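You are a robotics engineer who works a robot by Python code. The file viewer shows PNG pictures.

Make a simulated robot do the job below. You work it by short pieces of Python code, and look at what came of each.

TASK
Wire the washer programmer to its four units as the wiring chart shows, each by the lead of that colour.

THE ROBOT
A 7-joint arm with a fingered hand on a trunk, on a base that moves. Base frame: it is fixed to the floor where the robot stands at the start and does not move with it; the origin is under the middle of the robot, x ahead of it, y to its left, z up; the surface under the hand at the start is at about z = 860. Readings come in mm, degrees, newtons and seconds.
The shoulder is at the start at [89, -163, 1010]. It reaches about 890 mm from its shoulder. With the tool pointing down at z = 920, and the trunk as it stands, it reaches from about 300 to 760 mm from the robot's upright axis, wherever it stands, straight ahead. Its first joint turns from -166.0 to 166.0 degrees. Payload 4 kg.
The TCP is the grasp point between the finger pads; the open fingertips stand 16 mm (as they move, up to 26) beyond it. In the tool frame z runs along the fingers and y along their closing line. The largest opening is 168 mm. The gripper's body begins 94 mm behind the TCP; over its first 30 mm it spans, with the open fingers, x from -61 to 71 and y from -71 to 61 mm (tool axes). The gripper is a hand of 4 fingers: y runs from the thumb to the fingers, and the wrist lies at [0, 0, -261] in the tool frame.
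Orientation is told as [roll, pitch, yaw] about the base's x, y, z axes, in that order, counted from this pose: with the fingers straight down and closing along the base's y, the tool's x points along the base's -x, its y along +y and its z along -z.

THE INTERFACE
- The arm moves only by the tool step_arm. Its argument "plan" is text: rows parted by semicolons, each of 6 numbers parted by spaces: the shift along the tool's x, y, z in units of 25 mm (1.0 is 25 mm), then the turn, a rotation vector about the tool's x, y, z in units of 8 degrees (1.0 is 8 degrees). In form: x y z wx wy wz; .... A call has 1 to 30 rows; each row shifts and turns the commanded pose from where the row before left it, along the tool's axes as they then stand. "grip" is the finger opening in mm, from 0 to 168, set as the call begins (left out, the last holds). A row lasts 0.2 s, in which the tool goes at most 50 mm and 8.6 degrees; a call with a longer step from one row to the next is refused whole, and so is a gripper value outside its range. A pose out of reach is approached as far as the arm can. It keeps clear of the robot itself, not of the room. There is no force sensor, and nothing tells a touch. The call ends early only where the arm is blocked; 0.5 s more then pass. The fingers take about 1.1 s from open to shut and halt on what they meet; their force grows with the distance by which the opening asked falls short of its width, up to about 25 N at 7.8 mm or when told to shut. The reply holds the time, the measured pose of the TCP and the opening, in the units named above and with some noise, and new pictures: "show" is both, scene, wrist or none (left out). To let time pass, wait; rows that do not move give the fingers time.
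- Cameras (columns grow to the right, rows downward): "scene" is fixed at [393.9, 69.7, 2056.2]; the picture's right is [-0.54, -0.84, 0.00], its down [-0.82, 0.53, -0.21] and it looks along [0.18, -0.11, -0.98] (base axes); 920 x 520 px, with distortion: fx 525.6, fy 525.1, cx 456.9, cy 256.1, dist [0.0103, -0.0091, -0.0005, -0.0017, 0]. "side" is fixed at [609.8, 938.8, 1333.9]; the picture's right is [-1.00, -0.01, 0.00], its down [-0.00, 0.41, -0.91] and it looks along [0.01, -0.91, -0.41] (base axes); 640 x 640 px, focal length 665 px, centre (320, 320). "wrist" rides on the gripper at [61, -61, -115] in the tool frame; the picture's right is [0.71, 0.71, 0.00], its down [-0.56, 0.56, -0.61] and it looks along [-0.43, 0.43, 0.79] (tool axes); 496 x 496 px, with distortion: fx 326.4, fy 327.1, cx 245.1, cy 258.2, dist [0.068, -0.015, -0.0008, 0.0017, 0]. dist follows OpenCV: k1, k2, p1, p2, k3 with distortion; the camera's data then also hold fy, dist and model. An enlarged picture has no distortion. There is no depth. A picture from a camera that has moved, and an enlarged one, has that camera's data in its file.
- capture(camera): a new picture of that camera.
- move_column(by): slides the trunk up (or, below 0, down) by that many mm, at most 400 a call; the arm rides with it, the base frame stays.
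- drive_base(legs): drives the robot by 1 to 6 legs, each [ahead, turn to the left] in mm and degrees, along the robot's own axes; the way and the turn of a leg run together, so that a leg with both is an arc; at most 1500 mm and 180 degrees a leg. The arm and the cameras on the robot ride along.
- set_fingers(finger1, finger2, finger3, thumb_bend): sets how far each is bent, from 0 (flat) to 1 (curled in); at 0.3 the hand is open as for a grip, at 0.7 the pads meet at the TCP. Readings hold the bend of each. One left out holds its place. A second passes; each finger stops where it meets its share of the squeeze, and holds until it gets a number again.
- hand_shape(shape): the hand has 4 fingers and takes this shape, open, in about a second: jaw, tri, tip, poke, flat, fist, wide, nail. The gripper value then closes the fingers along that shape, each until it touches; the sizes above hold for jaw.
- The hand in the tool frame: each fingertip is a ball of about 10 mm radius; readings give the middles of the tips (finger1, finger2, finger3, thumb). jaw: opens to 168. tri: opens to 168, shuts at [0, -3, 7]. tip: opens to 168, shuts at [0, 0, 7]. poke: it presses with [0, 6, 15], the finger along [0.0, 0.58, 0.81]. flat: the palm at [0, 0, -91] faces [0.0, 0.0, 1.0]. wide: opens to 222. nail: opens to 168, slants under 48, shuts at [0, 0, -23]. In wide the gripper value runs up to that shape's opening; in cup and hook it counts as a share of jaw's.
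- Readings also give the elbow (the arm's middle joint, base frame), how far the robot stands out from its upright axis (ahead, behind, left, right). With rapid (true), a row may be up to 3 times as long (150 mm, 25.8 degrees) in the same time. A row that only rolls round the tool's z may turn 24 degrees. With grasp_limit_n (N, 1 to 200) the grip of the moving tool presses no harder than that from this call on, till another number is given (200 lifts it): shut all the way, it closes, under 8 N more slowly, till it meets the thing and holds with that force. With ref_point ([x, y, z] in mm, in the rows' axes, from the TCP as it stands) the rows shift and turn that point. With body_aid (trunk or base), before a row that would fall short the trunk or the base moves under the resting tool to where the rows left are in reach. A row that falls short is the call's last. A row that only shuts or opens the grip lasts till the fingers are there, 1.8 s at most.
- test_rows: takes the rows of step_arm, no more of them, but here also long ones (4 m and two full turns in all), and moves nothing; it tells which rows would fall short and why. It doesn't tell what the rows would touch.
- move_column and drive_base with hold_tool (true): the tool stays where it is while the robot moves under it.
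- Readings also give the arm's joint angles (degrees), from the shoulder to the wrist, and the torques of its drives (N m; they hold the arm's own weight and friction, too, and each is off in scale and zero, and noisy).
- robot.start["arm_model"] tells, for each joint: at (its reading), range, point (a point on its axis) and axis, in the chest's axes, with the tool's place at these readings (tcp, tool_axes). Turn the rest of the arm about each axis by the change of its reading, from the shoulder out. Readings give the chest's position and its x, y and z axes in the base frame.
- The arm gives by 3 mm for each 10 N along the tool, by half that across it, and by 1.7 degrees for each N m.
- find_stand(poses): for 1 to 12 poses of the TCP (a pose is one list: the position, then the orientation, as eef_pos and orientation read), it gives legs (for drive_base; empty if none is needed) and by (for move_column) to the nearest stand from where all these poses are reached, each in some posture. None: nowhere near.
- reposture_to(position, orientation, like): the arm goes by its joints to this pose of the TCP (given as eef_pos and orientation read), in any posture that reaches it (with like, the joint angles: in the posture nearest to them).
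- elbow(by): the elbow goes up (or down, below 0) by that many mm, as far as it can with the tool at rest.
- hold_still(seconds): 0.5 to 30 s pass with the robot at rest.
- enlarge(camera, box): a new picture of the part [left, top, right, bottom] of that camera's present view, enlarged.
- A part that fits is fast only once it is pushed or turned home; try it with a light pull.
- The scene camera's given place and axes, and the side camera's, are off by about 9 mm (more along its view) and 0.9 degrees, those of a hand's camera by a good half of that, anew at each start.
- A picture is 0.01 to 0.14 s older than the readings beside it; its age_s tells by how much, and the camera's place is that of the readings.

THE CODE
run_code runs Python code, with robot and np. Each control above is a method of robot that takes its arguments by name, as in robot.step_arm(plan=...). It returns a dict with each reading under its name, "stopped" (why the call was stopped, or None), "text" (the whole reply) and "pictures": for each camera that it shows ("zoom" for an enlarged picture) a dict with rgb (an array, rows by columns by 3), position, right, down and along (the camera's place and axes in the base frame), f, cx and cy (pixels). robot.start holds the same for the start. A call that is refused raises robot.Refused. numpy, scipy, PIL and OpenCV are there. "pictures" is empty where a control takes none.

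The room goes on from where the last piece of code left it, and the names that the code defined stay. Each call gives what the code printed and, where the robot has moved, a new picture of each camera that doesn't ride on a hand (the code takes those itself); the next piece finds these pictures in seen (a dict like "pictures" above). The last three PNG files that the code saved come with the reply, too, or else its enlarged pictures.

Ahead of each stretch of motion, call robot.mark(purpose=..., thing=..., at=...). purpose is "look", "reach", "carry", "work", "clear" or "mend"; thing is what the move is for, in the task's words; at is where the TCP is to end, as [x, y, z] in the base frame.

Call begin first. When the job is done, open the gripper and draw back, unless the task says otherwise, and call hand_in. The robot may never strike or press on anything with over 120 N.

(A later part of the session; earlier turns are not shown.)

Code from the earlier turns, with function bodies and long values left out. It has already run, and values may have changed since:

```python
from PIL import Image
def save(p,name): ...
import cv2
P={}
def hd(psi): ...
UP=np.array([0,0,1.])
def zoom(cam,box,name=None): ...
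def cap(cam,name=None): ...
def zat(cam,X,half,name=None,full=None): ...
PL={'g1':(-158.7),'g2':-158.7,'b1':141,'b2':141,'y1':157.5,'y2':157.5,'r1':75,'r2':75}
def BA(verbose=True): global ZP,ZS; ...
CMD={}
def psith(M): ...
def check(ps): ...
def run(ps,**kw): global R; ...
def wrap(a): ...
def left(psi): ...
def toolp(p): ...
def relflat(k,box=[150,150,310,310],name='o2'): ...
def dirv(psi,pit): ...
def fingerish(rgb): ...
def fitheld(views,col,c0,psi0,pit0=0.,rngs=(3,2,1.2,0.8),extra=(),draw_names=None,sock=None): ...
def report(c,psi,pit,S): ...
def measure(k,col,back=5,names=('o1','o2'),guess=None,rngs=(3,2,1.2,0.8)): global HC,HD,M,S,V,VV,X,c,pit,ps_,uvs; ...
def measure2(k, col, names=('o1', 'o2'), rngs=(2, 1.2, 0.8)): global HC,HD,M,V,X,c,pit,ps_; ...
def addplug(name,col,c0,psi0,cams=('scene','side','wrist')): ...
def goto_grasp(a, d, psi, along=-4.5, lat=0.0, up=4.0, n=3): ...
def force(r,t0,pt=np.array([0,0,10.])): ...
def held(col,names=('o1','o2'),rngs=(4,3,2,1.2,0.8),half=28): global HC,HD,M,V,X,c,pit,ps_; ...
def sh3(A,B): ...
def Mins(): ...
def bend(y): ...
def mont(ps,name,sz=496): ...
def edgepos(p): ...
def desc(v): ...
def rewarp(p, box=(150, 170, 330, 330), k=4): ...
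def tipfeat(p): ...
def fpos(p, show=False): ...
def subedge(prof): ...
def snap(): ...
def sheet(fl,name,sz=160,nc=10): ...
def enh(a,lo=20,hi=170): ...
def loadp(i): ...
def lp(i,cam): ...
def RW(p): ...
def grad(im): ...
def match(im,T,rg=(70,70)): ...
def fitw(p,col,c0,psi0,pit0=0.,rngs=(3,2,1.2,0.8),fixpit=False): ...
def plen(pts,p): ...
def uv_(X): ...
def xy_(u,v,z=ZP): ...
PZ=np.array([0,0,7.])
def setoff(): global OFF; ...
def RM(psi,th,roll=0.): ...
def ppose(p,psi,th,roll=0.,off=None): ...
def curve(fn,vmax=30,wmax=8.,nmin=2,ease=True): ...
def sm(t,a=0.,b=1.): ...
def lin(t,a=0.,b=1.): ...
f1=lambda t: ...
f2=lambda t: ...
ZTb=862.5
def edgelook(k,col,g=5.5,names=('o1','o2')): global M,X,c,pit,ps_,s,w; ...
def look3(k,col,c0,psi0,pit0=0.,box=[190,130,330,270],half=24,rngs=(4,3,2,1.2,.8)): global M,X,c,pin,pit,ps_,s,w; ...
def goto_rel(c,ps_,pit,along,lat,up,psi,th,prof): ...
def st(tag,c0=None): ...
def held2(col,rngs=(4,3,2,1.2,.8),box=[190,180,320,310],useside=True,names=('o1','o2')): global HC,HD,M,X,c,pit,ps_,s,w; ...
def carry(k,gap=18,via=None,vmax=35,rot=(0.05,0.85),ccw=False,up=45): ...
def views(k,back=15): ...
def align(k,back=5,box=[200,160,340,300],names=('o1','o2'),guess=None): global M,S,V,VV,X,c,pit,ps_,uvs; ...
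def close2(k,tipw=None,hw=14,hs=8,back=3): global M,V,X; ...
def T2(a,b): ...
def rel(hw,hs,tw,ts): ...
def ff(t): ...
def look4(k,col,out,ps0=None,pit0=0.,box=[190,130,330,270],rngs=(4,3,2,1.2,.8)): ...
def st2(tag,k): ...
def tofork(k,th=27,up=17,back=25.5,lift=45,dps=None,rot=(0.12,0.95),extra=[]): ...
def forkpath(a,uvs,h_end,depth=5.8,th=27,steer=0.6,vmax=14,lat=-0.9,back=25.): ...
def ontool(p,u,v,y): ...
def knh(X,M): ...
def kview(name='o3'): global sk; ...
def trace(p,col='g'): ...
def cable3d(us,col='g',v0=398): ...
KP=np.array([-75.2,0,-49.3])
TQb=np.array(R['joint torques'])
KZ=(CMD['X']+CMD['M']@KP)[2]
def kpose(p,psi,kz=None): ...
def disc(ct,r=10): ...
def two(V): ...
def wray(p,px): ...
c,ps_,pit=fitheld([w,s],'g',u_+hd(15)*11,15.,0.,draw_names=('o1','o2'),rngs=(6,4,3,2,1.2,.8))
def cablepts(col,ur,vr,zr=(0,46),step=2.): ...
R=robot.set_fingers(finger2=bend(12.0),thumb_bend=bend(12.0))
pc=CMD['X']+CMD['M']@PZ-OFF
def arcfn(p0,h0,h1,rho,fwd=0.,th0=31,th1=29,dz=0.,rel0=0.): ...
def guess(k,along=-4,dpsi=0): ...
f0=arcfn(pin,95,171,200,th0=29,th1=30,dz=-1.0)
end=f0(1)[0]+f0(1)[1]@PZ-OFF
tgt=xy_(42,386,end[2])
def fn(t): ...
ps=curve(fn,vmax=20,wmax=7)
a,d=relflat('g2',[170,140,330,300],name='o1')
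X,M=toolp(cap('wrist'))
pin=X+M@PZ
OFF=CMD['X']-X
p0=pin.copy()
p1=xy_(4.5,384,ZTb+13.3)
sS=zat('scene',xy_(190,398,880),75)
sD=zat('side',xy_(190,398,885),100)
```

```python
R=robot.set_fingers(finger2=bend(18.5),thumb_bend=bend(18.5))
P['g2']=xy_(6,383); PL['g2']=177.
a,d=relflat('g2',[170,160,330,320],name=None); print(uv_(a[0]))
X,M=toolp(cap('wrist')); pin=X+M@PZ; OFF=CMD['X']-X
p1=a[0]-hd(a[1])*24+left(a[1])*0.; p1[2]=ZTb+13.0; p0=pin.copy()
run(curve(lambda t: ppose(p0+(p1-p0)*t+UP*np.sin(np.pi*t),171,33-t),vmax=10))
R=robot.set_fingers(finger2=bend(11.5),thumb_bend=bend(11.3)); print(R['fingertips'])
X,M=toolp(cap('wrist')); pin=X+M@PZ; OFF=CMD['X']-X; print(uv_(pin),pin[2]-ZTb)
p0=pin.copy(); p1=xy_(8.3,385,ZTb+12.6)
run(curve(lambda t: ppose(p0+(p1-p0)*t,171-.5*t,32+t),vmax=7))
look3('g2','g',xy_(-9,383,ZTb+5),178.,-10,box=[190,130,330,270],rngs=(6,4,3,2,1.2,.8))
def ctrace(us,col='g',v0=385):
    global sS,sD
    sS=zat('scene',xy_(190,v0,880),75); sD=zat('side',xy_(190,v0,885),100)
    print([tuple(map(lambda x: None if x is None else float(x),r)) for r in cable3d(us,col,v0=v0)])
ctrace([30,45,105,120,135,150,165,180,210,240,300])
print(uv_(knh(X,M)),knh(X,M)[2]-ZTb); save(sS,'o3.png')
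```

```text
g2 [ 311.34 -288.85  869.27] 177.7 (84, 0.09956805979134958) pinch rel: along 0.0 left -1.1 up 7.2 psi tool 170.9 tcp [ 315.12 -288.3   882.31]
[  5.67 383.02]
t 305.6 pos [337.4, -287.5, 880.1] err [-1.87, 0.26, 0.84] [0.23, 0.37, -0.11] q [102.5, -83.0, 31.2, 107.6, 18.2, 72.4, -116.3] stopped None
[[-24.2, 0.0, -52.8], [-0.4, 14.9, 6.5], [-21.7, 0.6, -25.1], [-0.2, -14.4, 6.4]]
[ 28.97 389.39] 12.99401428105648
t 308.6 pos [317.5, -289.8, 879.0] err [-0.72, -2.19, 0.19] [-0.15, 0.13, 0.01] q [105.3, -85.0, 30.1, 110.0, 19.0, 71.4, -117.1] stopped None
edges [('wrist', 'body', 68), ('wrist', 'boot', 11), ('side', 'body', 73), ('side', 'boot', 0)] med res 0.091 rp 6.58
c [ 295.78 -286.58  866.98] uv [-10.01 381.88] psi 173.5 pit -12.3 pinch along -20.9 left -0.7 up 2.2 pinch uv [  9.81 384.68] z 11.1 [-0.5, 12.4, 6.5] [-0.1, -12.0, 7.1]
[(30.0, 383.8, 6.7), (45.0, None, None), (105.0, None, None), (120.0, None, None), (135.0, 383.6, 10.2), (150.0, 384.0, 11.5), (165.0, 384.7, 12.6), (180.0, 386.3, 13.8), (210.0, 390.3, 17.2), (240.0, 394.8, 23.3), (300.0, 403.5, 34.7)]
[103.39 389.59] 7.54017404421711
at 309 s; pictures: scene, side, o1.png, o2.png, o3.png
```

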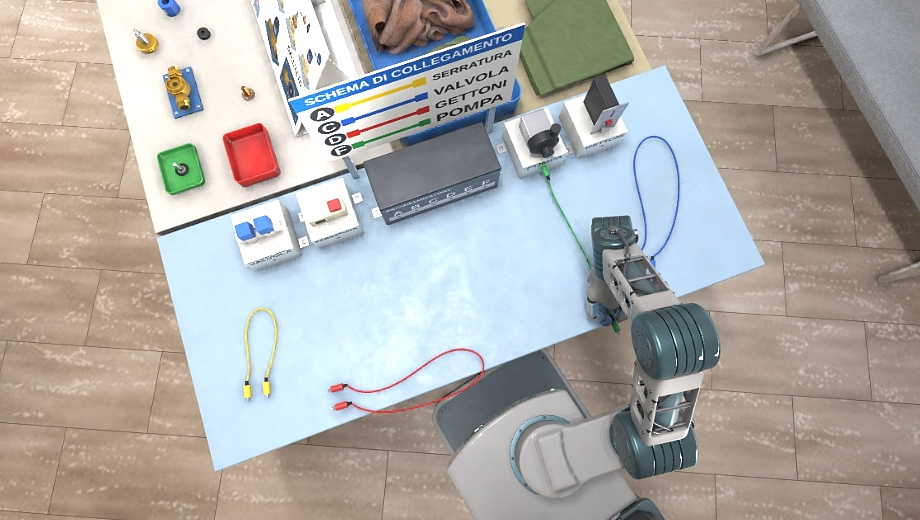

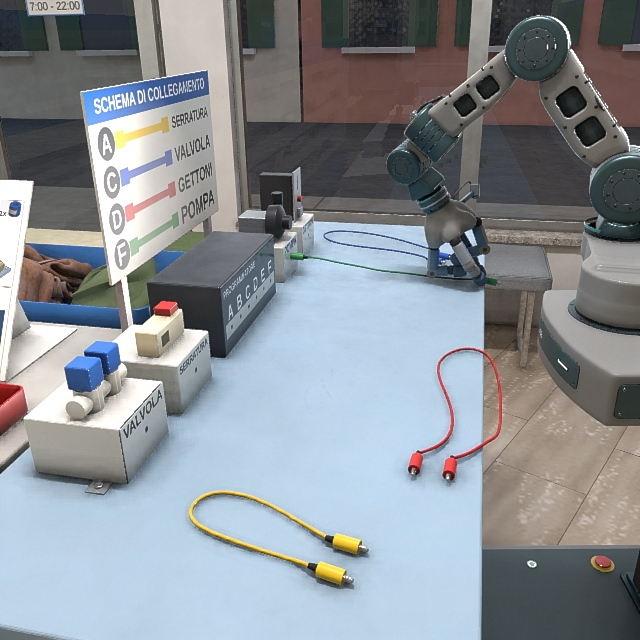

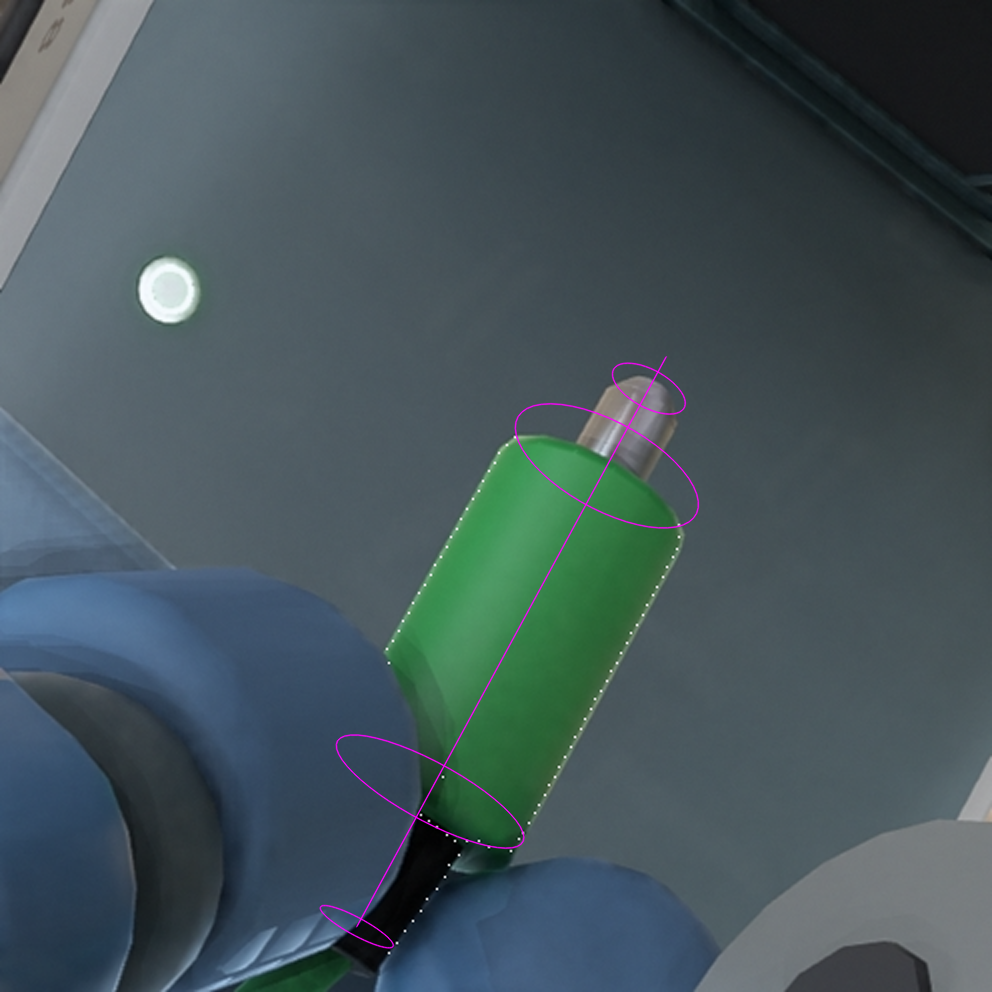

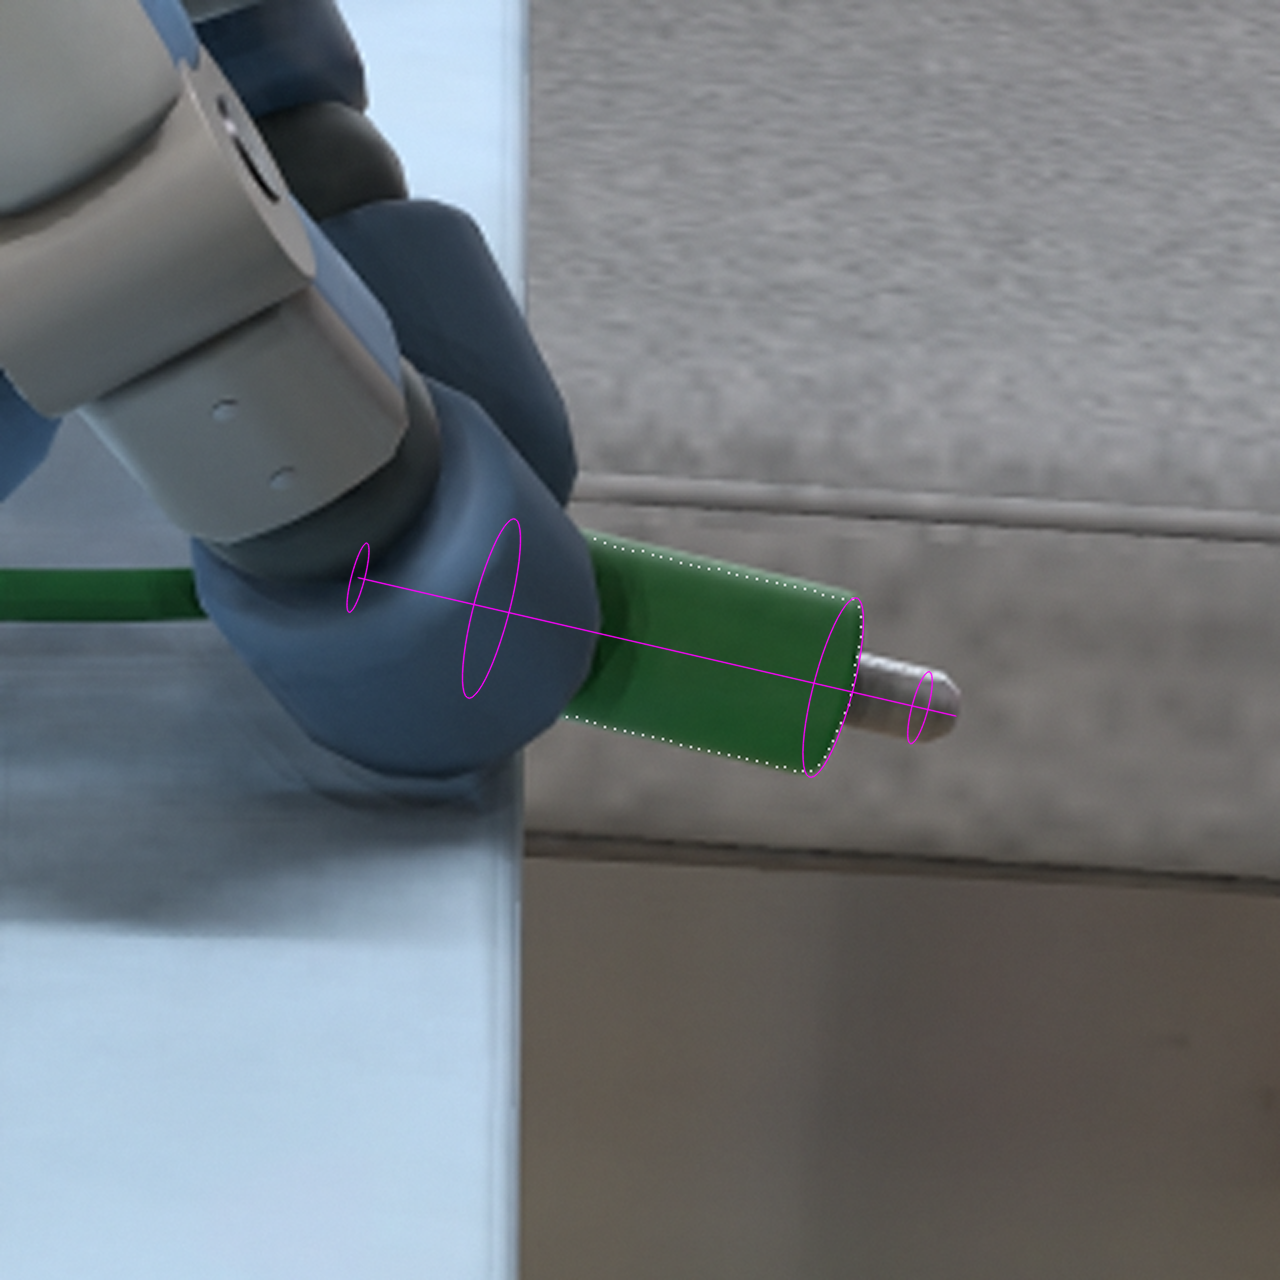

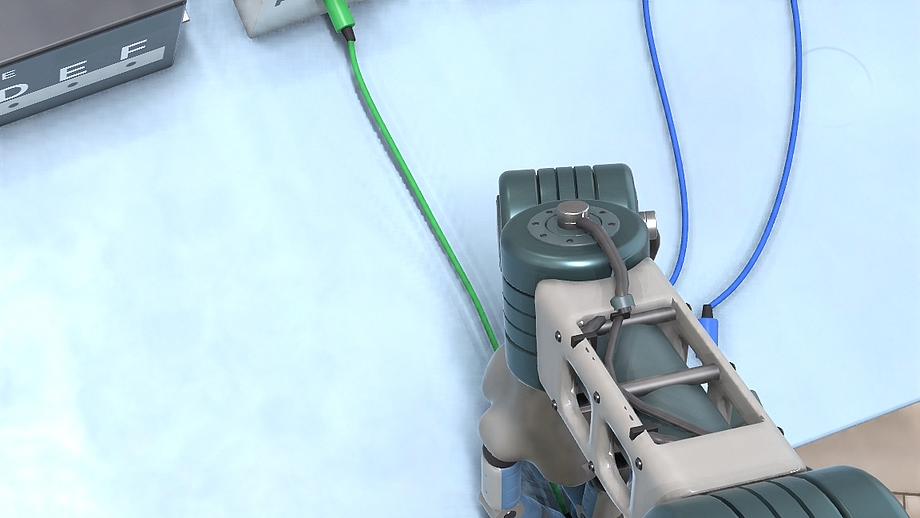

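```python
def pin_cable(psi,dz=1.3,th0=35.6,dth=1.0,Fw=4.0,thmax=40):
    global TQb,X,M,KZ
    pc=CMD['X']+CMD['M']@PZ-OFF+UP*dz; p0,t0=psith(CMD['M'])
    run([ppose(pc,p0+wrap(psi-p0)*.8,(t0+th0)/2),ppose(pc,psi,th0)],grasp_limit_n=15); TQb=np.array(R['joint torques'])
    X,M=toolp(cap('wrist')); h=knh(X,M)[2]-ZTb; print('knuckle',uv_(knh(X,M)),h,(X+M@PZ)[2]-ZTb)
    th=th0+max(0.5,(h-0.3)/1.64)
    while True:
        run([ppose(pc,psi,th)]); X,M=toolp(cap('wrist')); F=force(R,TQb,KP); print(th,'knuckle',uv_(knh(X,M)),knh(X,M)[2]-ZTb,(X+M@PZ)[2]-ZTb,psith(M),F)
        if F[2]>=Fw or th>thmax: break
        th+=dth if F[2]<2 else .6
    KZ=(CMD['X']+CMD['M']@KP)[2]; return F
robot.mark(purpose='reach',thing='green lead, second plug',at=[296.,-286.,872.])
F=pin_cable(167.7)
if F[2]>=4:
    R=robot.set_fingers(finger2=bend(19.5),thumb_bend=bend(19))
    look3('g2','g',c,ps_,pit,box=[190,130,330,270],rngs=(5,4,3,2,1.2,.8)); print(force(R,TQb,KP))
```

```text
t 309.5 pos [317.1, -290.0, 880.3] err [-1.34, -2.15, 0.37] [0.26, 0.05, 0.02] q [103.5, -82.3, 32.3, 107.7, 19.7, 74.6, -116.5] stopped None
knuckle [103.11 384.63] 5.435805727329239 13.701622372694715
t 310.5 pos [316.2, -289.7, 881.4] err [-2.54, -1.78, 1.7] [-0.26, -0.08, 0.39] q [101.3, -80.8, 34.0, 106.8, 22.8, 76.4, -118.7] stopped None
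38.73158885812759 knuckle [103.52 385.26] 2.259891662661289 14.82418841435151 (np.float64(167.8756724008471), np.float64(38.38532923931807)) [ 1.  -0.1  2.7]
t 311.9 pos [316.7, -290.1, 881.6] err [-2.1, -2.17, 1.94] [0.08, -0.36, 0.37] q [100.9, -80.3, 34.3, 106.5, 23.1, 76.8, -119.2] stopped None
39.33158885812759 knuckle [102.88 384.09] 0.4567427596525704 13.617689931453583 (np.float64(167.91759824493107), np.float64(38.74947309719253)) [-0.3 -0.1  3.7]
t 313.0 pos [318.6, -289.7, 881.4] err [-0.25, -1.76, 1.79] [-0.18, -0.81, -0.0] q [100.6, -80.2, 34.5, 106.4, 23.4, 76.9, -119.1] stopped None
39.93158885812759 knuckle [102.34 383.7 ] 0.5566368050541541 14.213334449637046 (np.float64(167.7124434812482), np.float64(39.05195657066336)) [-0.5 -2.4  5.7]
edges [('wrist', 'body', 84), ('wrist', 'boot', 30), ('side', 'body', 72), ('side', 'boot', 0)] med res 0.089 rp 6.64
c [ 296.86 -287.84  867.31] uv [ -8.69 380.88] psi 170.2 pit -12.7 pinch along -18.0 left -3.1 up 5.1 pinch uv [  7.62 384.74] z 13.7 [-0.2, 18.9, 6.1] [0.1, -19.4, 7.0]
[-0.4 -1.6  4.9]
at 314 s; pictures: scene, side, o1.png, o2.png
```

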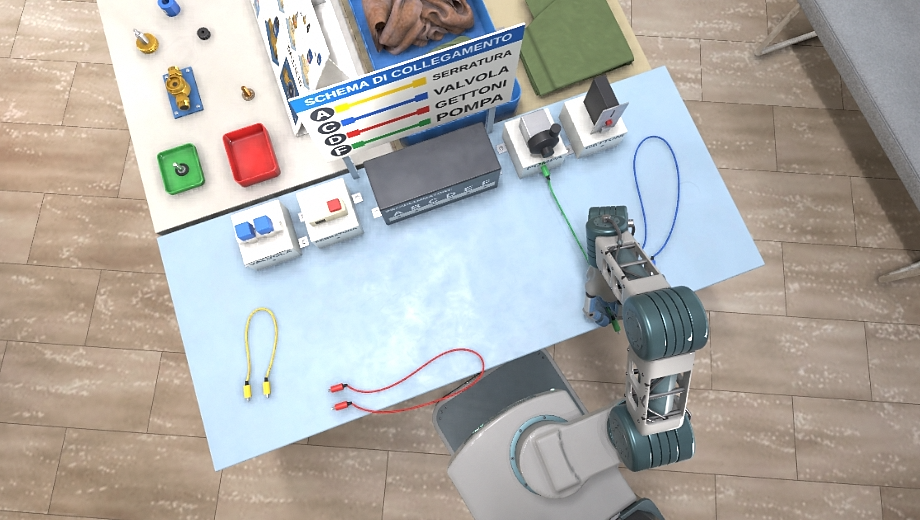

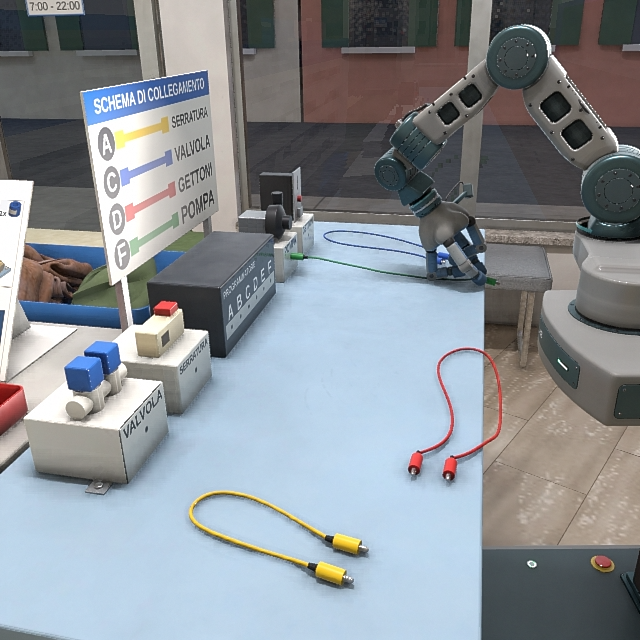

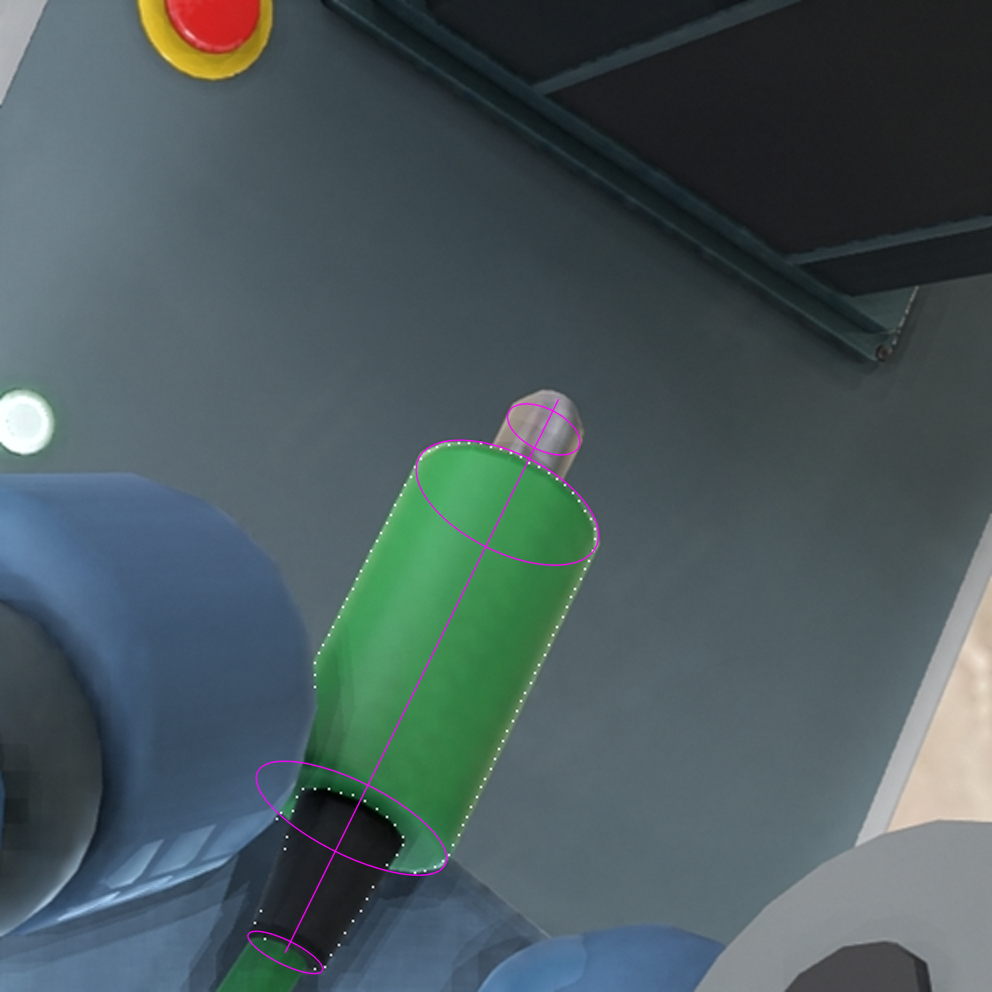

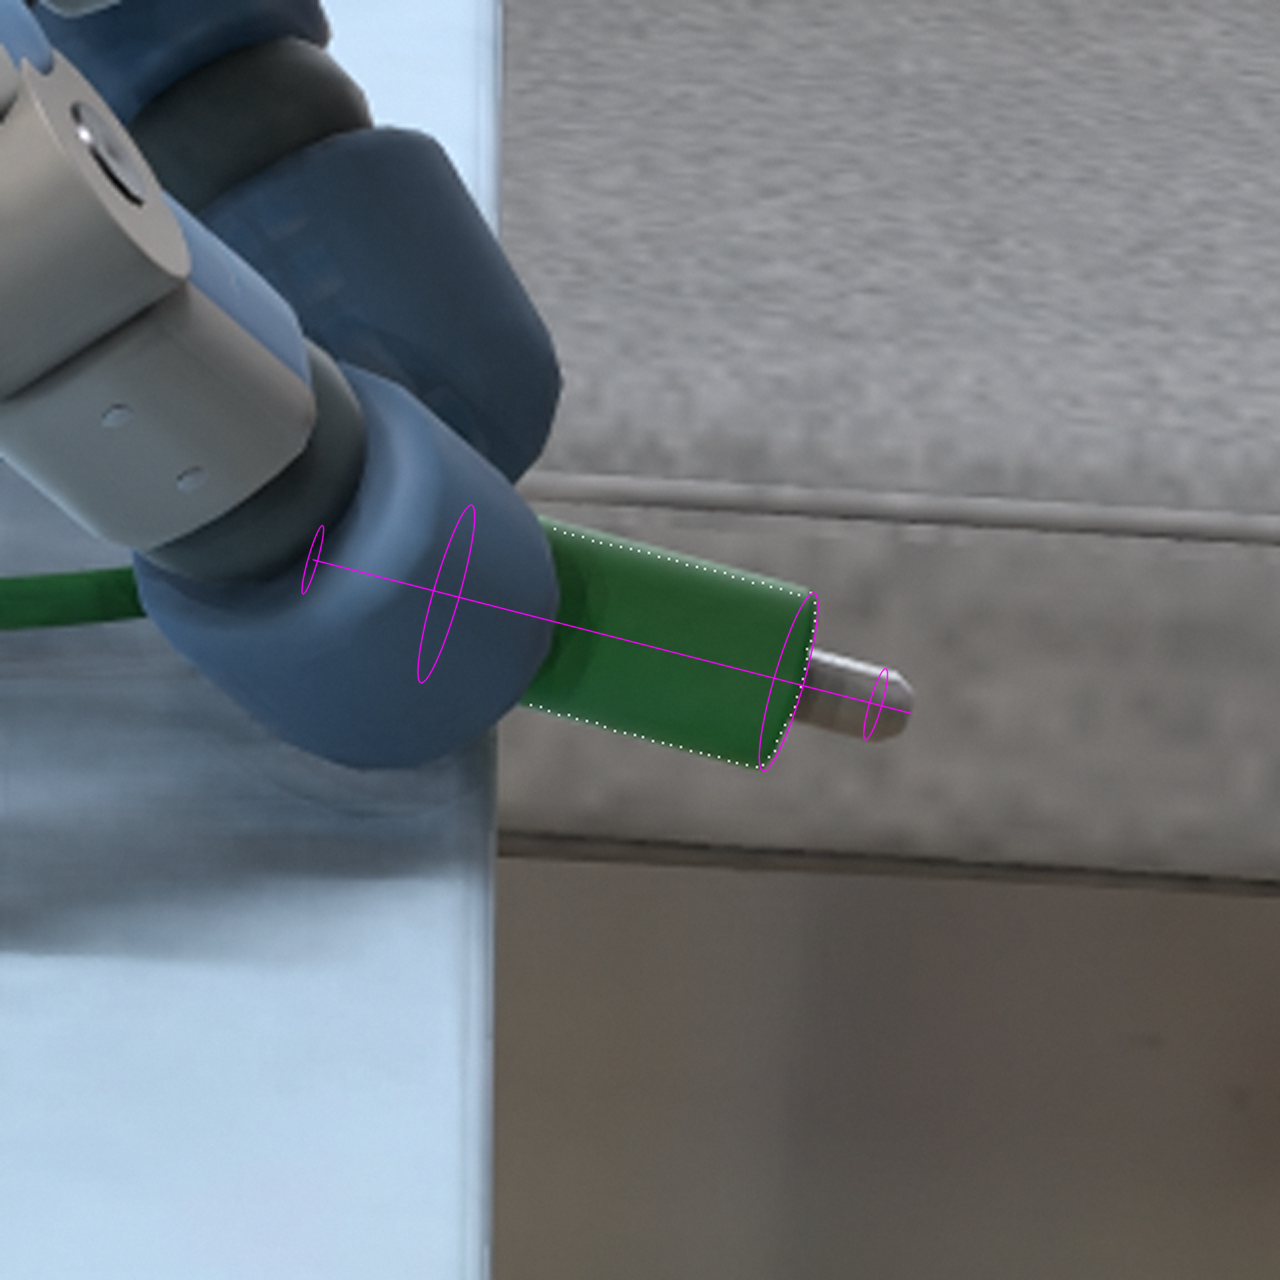

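```python
pc=CMD['X']+CMD['M']@PZ-OFF; DO=pc-pin; print(DO)
want=c+dirv(ps_,pit)*5.3+left(ps_)*0.8; print(uv_(want),want[2]-ZTb)
p1=want.copy(); p1[2]=ZTb+10.0; p0=pin.copy()
def fn(t):
    p=p0+(p1-p0)*t+left(168)*1.2*np.sin(np.pi*t); p[2]=p0[2]+(p1[2]-p0[2])*sm(t,.55,1); return kpose(p+DO,167.7+3.0*t)
run(curve(fn,vmax=6))
look3('g2','g',c+hd(170)*2.5-UP*.8,ps_,pit-2,box=[170,160,310,300],rngs=(4,3,2,1.2,.8)); print(force(R,TQb,KP),uv_(knh(X,M)),knh(X,M)[2]-ZTb,psith(M))
```

```text
[0.72 0.1  0.17]
[-13.81 379.84] 3.649941289402136
t 315.2 pos [297.1, -290.9, 877.6] err [0.41, -3.06, 1.54] [-0.25, -0.52, 0.22] q [103.6, -83.2, 31.0, 112.1, 22.7, 72.2, -120.6] stopped None
edges [('wrist', 'body', 97), ('wrist', 'boot', 25), ('side', 'body', 0), ('side', 'boot', 10)] med res 0.038 rp 6.59
c [ 296.26 -290.19  867.41] uv [ -8.77 378.46] psi 169.9 pit -13.9 pinch along -1.0 left -0.5 up 5.0 pinch uv [ -9.03 378.94] z 10.0 [0.2, 19.8, 6.2] [0.1, -19.4, 7.0]
[4.4 1.3 1.6] [ 84.75 384.38] -0.2654356523801198 (np.float64(170.874089031463), np.float64(36.981993512187614))
at 315 s; pictures: scene, side, o1.png, o2.png
```

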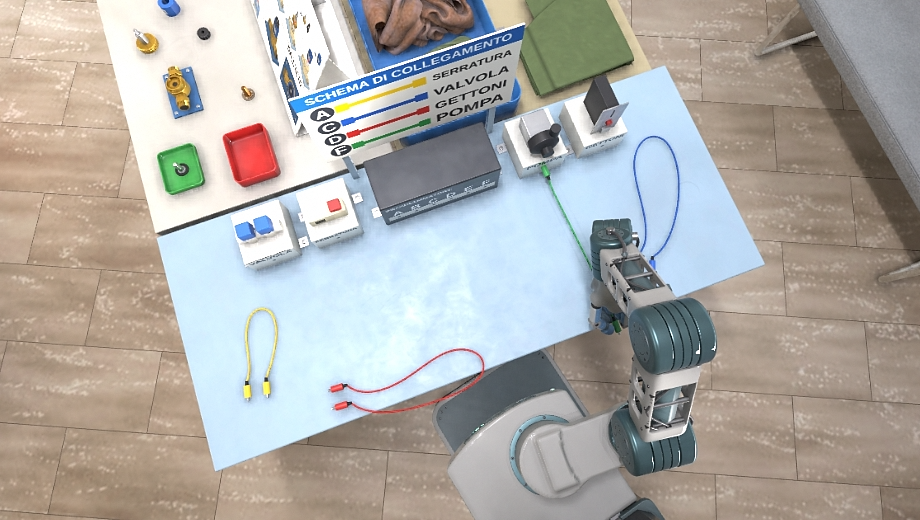

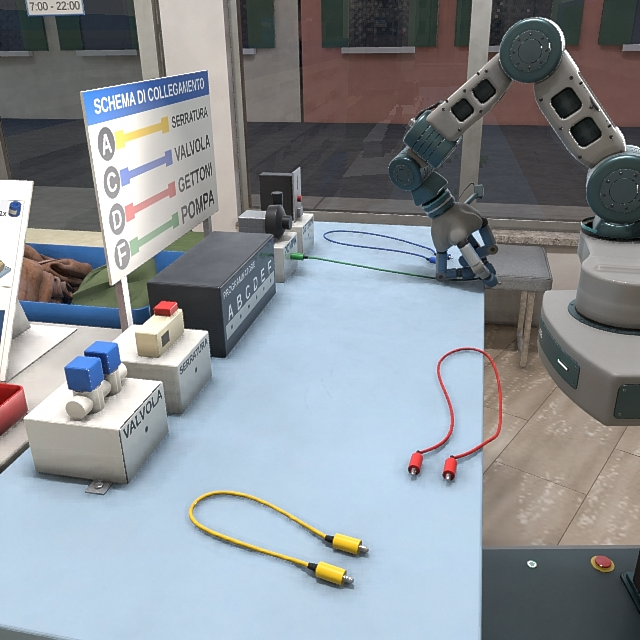

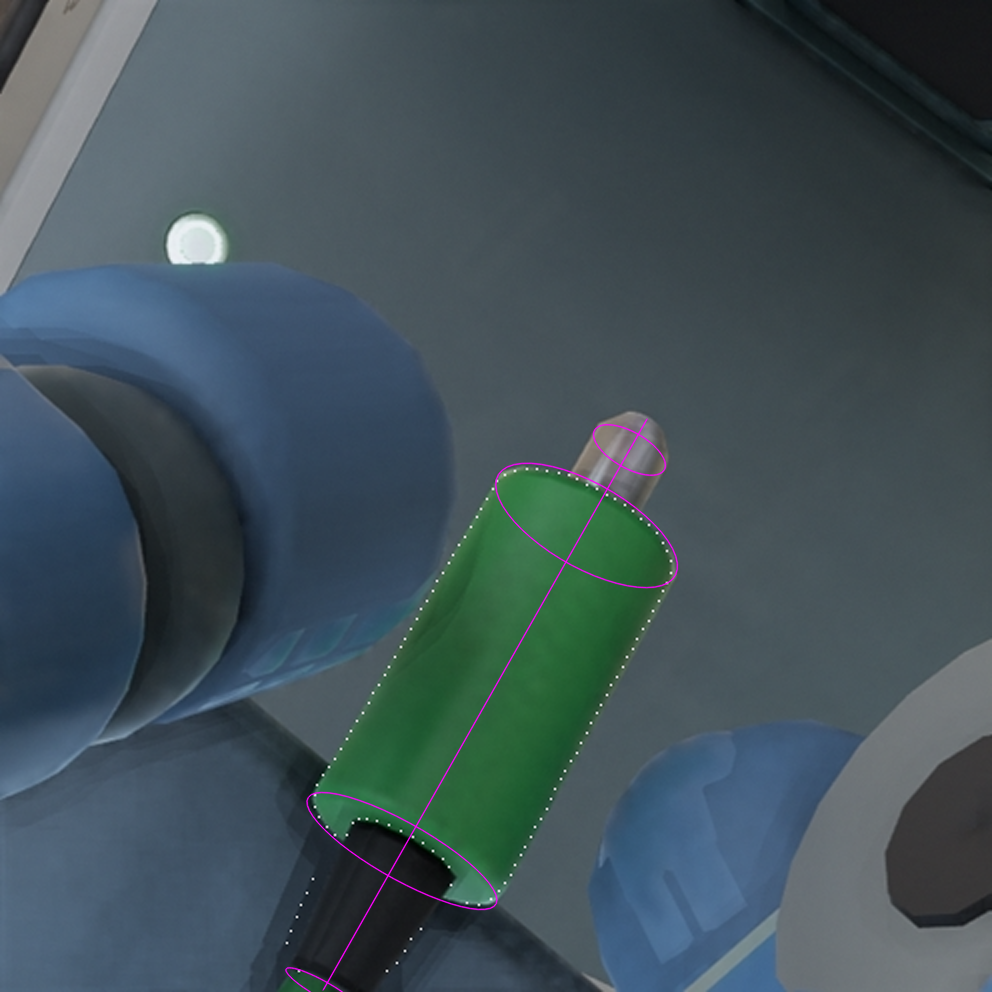

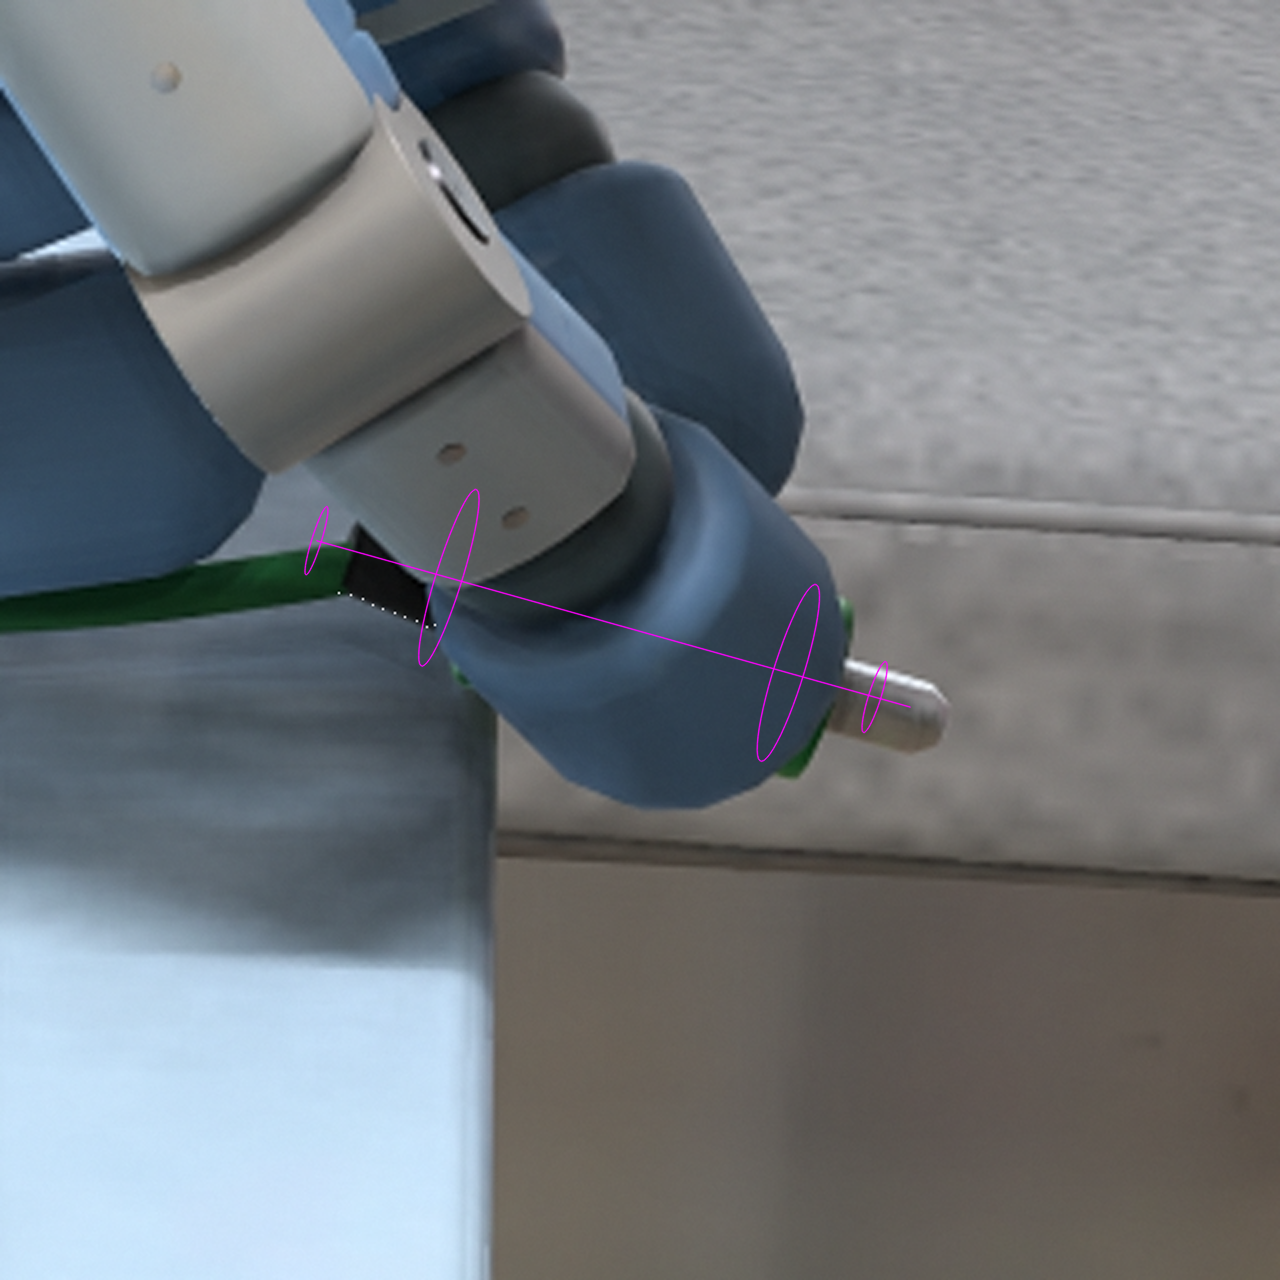

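```python
pc=CMD['X']+CMD['M']@PZ-OFF
dv=hd(170)*3.4+left(170)*0.8
def fn(t): return kpose(pc+dv*min(1,t*1.6)-UP*7.3*t,170.7,KZ+0.3)
run([fn(.35),fn(.75),fn(1)])
w=zoom('wrist',[170,160,310,300]); X,M=toolp(w); pin=X+M@PZ; s=zat('side',c,24); Image.fromarray(cv2.resize(s['rgb'],(1280,1280),interpolation=cv2.INTER_CUBIC)).save('o2.png')
c,ps_,pit=fitheld([w],'g',pin-hd(170)*2,ps_,pit,draw_names=('o1',),rngs=(4,3,2,1.2,.8)); dv=dirv(ps_,pit); d=pin-c
print(ps_,pit,d@dv,d@left(ps_),d@np.cross(dv,left(ps_)),R['fingertips'],force(R,TQb,KP))
```

```text
t 316.3 pos [293.7, -289.3, 871.2] err [0.95, -1.34, 2.12] [-0.03, -0.22, 0.3] q [107.1, -85.3, 28.4, 115.0, 18.3, 67.7, -117.7] stopped None
edges [('wrist', 'body', 108), ('wrist', 'boot', 14)] med res 0.049 rp 6.73
172.06729155343564 -6.911362873107657 3.98765704579902 0.9279518328465981 2.140230890878469 [[-24.2, 0.0, -52.8], [0.2, 19.8, 6.2], [-22.8, 0.2, -24.8], [0.1, -19.4, 7.0]] [3.6 1.2 0.7]
at 316 s; pictures: scene, side, o2.png, o1.png
```

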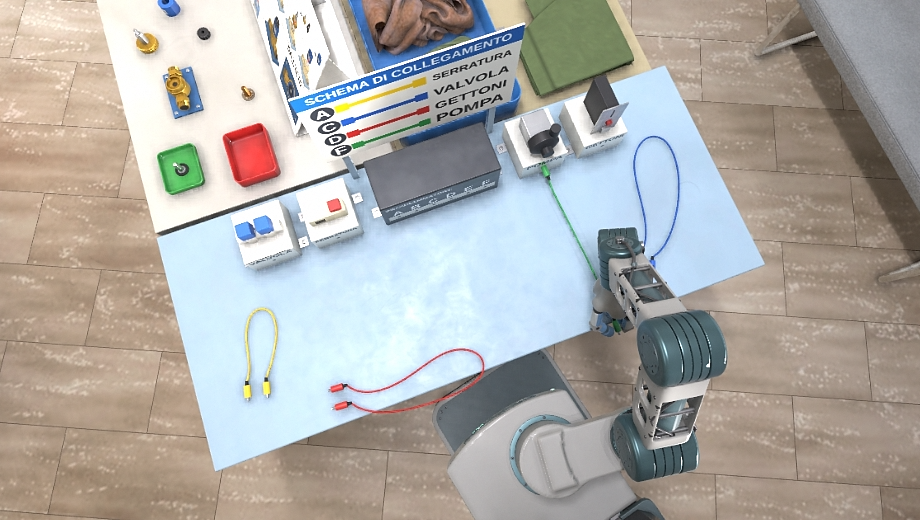

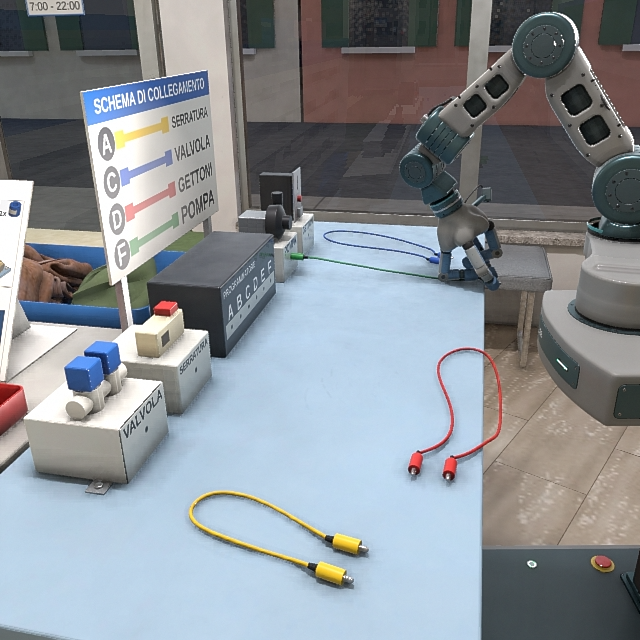

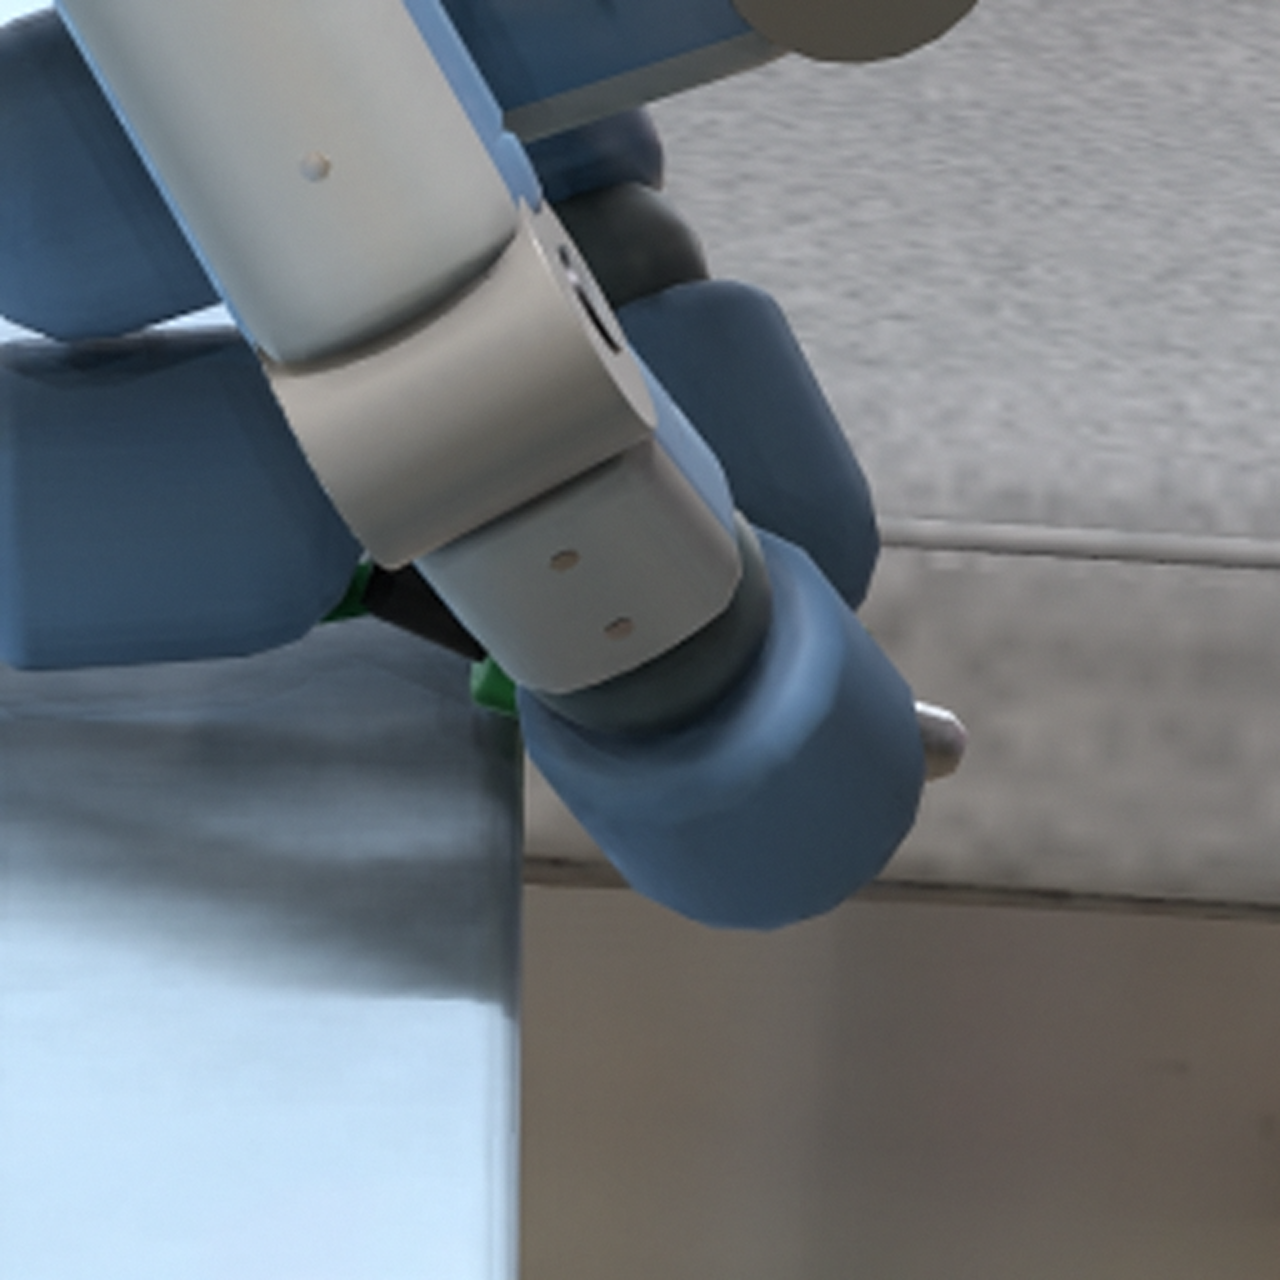

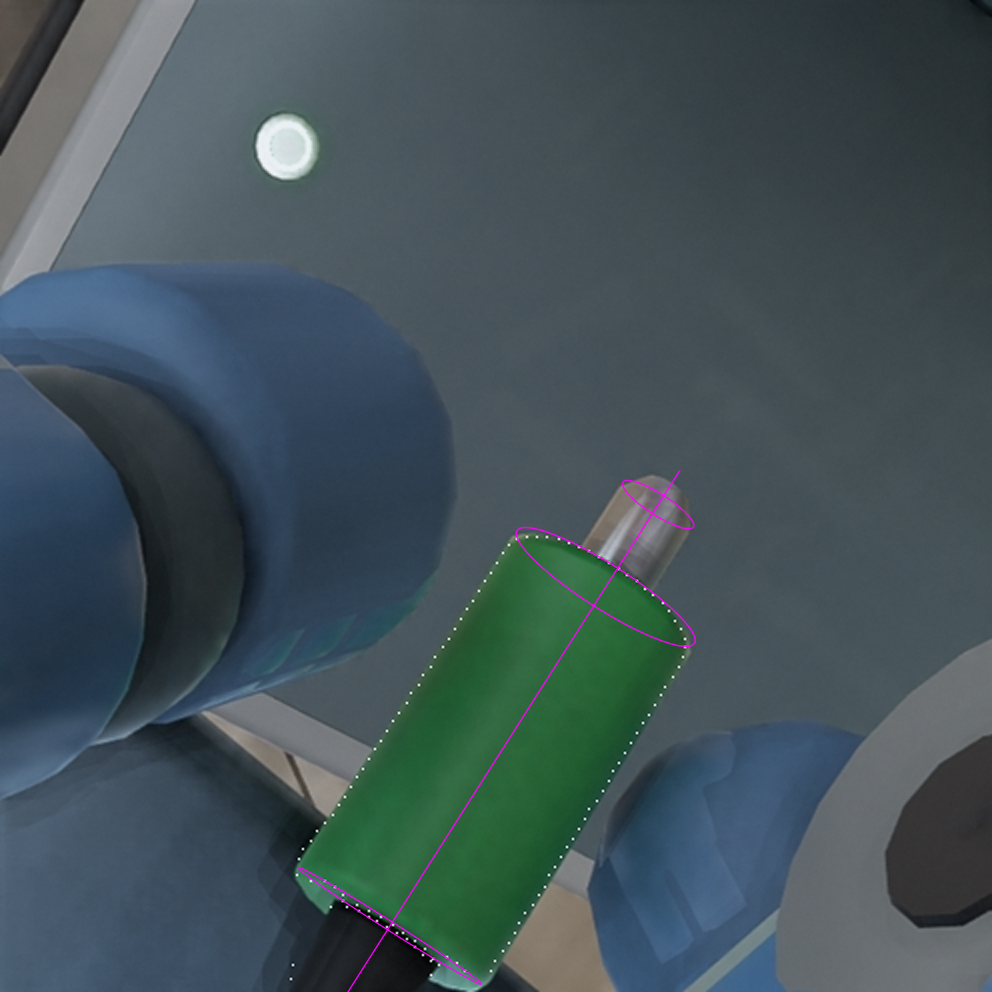

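```python
BX=[180,165,320,305]; seq=[];seqs=[]
st('open',c)
R=robot.set_fingers(finger2=0.71,thumb_bend=0.71); st('c1',c)
t2,t4=R['fingertips'][1][1],R['fingertips'][3][1]; print('spread',t2-t4)
X,M=toolp(cap('wrist')); HC=M.T@(c-X); HD=M.T@dirv(172,-12); HC[1]=(t2+t4)/2
held2('g',rngs=(5,4,3,2,1.2,.8),box=BX,useside=False,names=('o1',))
mont(seq[-3:],'w'); mont(seqs[-3:],'s')
```

```text
open 316.3 cmdz 869.1 toolz 872.24 [0.2, 19.8, 6.2] [0.1, -19.4, 7.0] [1.0, 0.65, 0.71, 0.65]
c1 317.6 cmdz 869.1 toolz 872.34 [-0.6, 22.3, 10.5] [0.2, -2.4, 2.9] [1.0, 0.62, 0.72, 0.75]
spread 24.7
edges [('wrist', 'body', 52), ('wrist', 'boot', 0)] med res 0.051 rp 6.84
HC [-5.68 11.01  3.44] HD [ 0.72 -0.18  0.67] grip behind centre -6.3 depth 1.3 lat 0.2 yaw rel 10.3 tilt rel 43.0 c [ 299.2  -278.79  866.4 ] psi 181.4 pit -10.1
at 320 s; pictures: scene, side, o1.png, w.png, s.png
```

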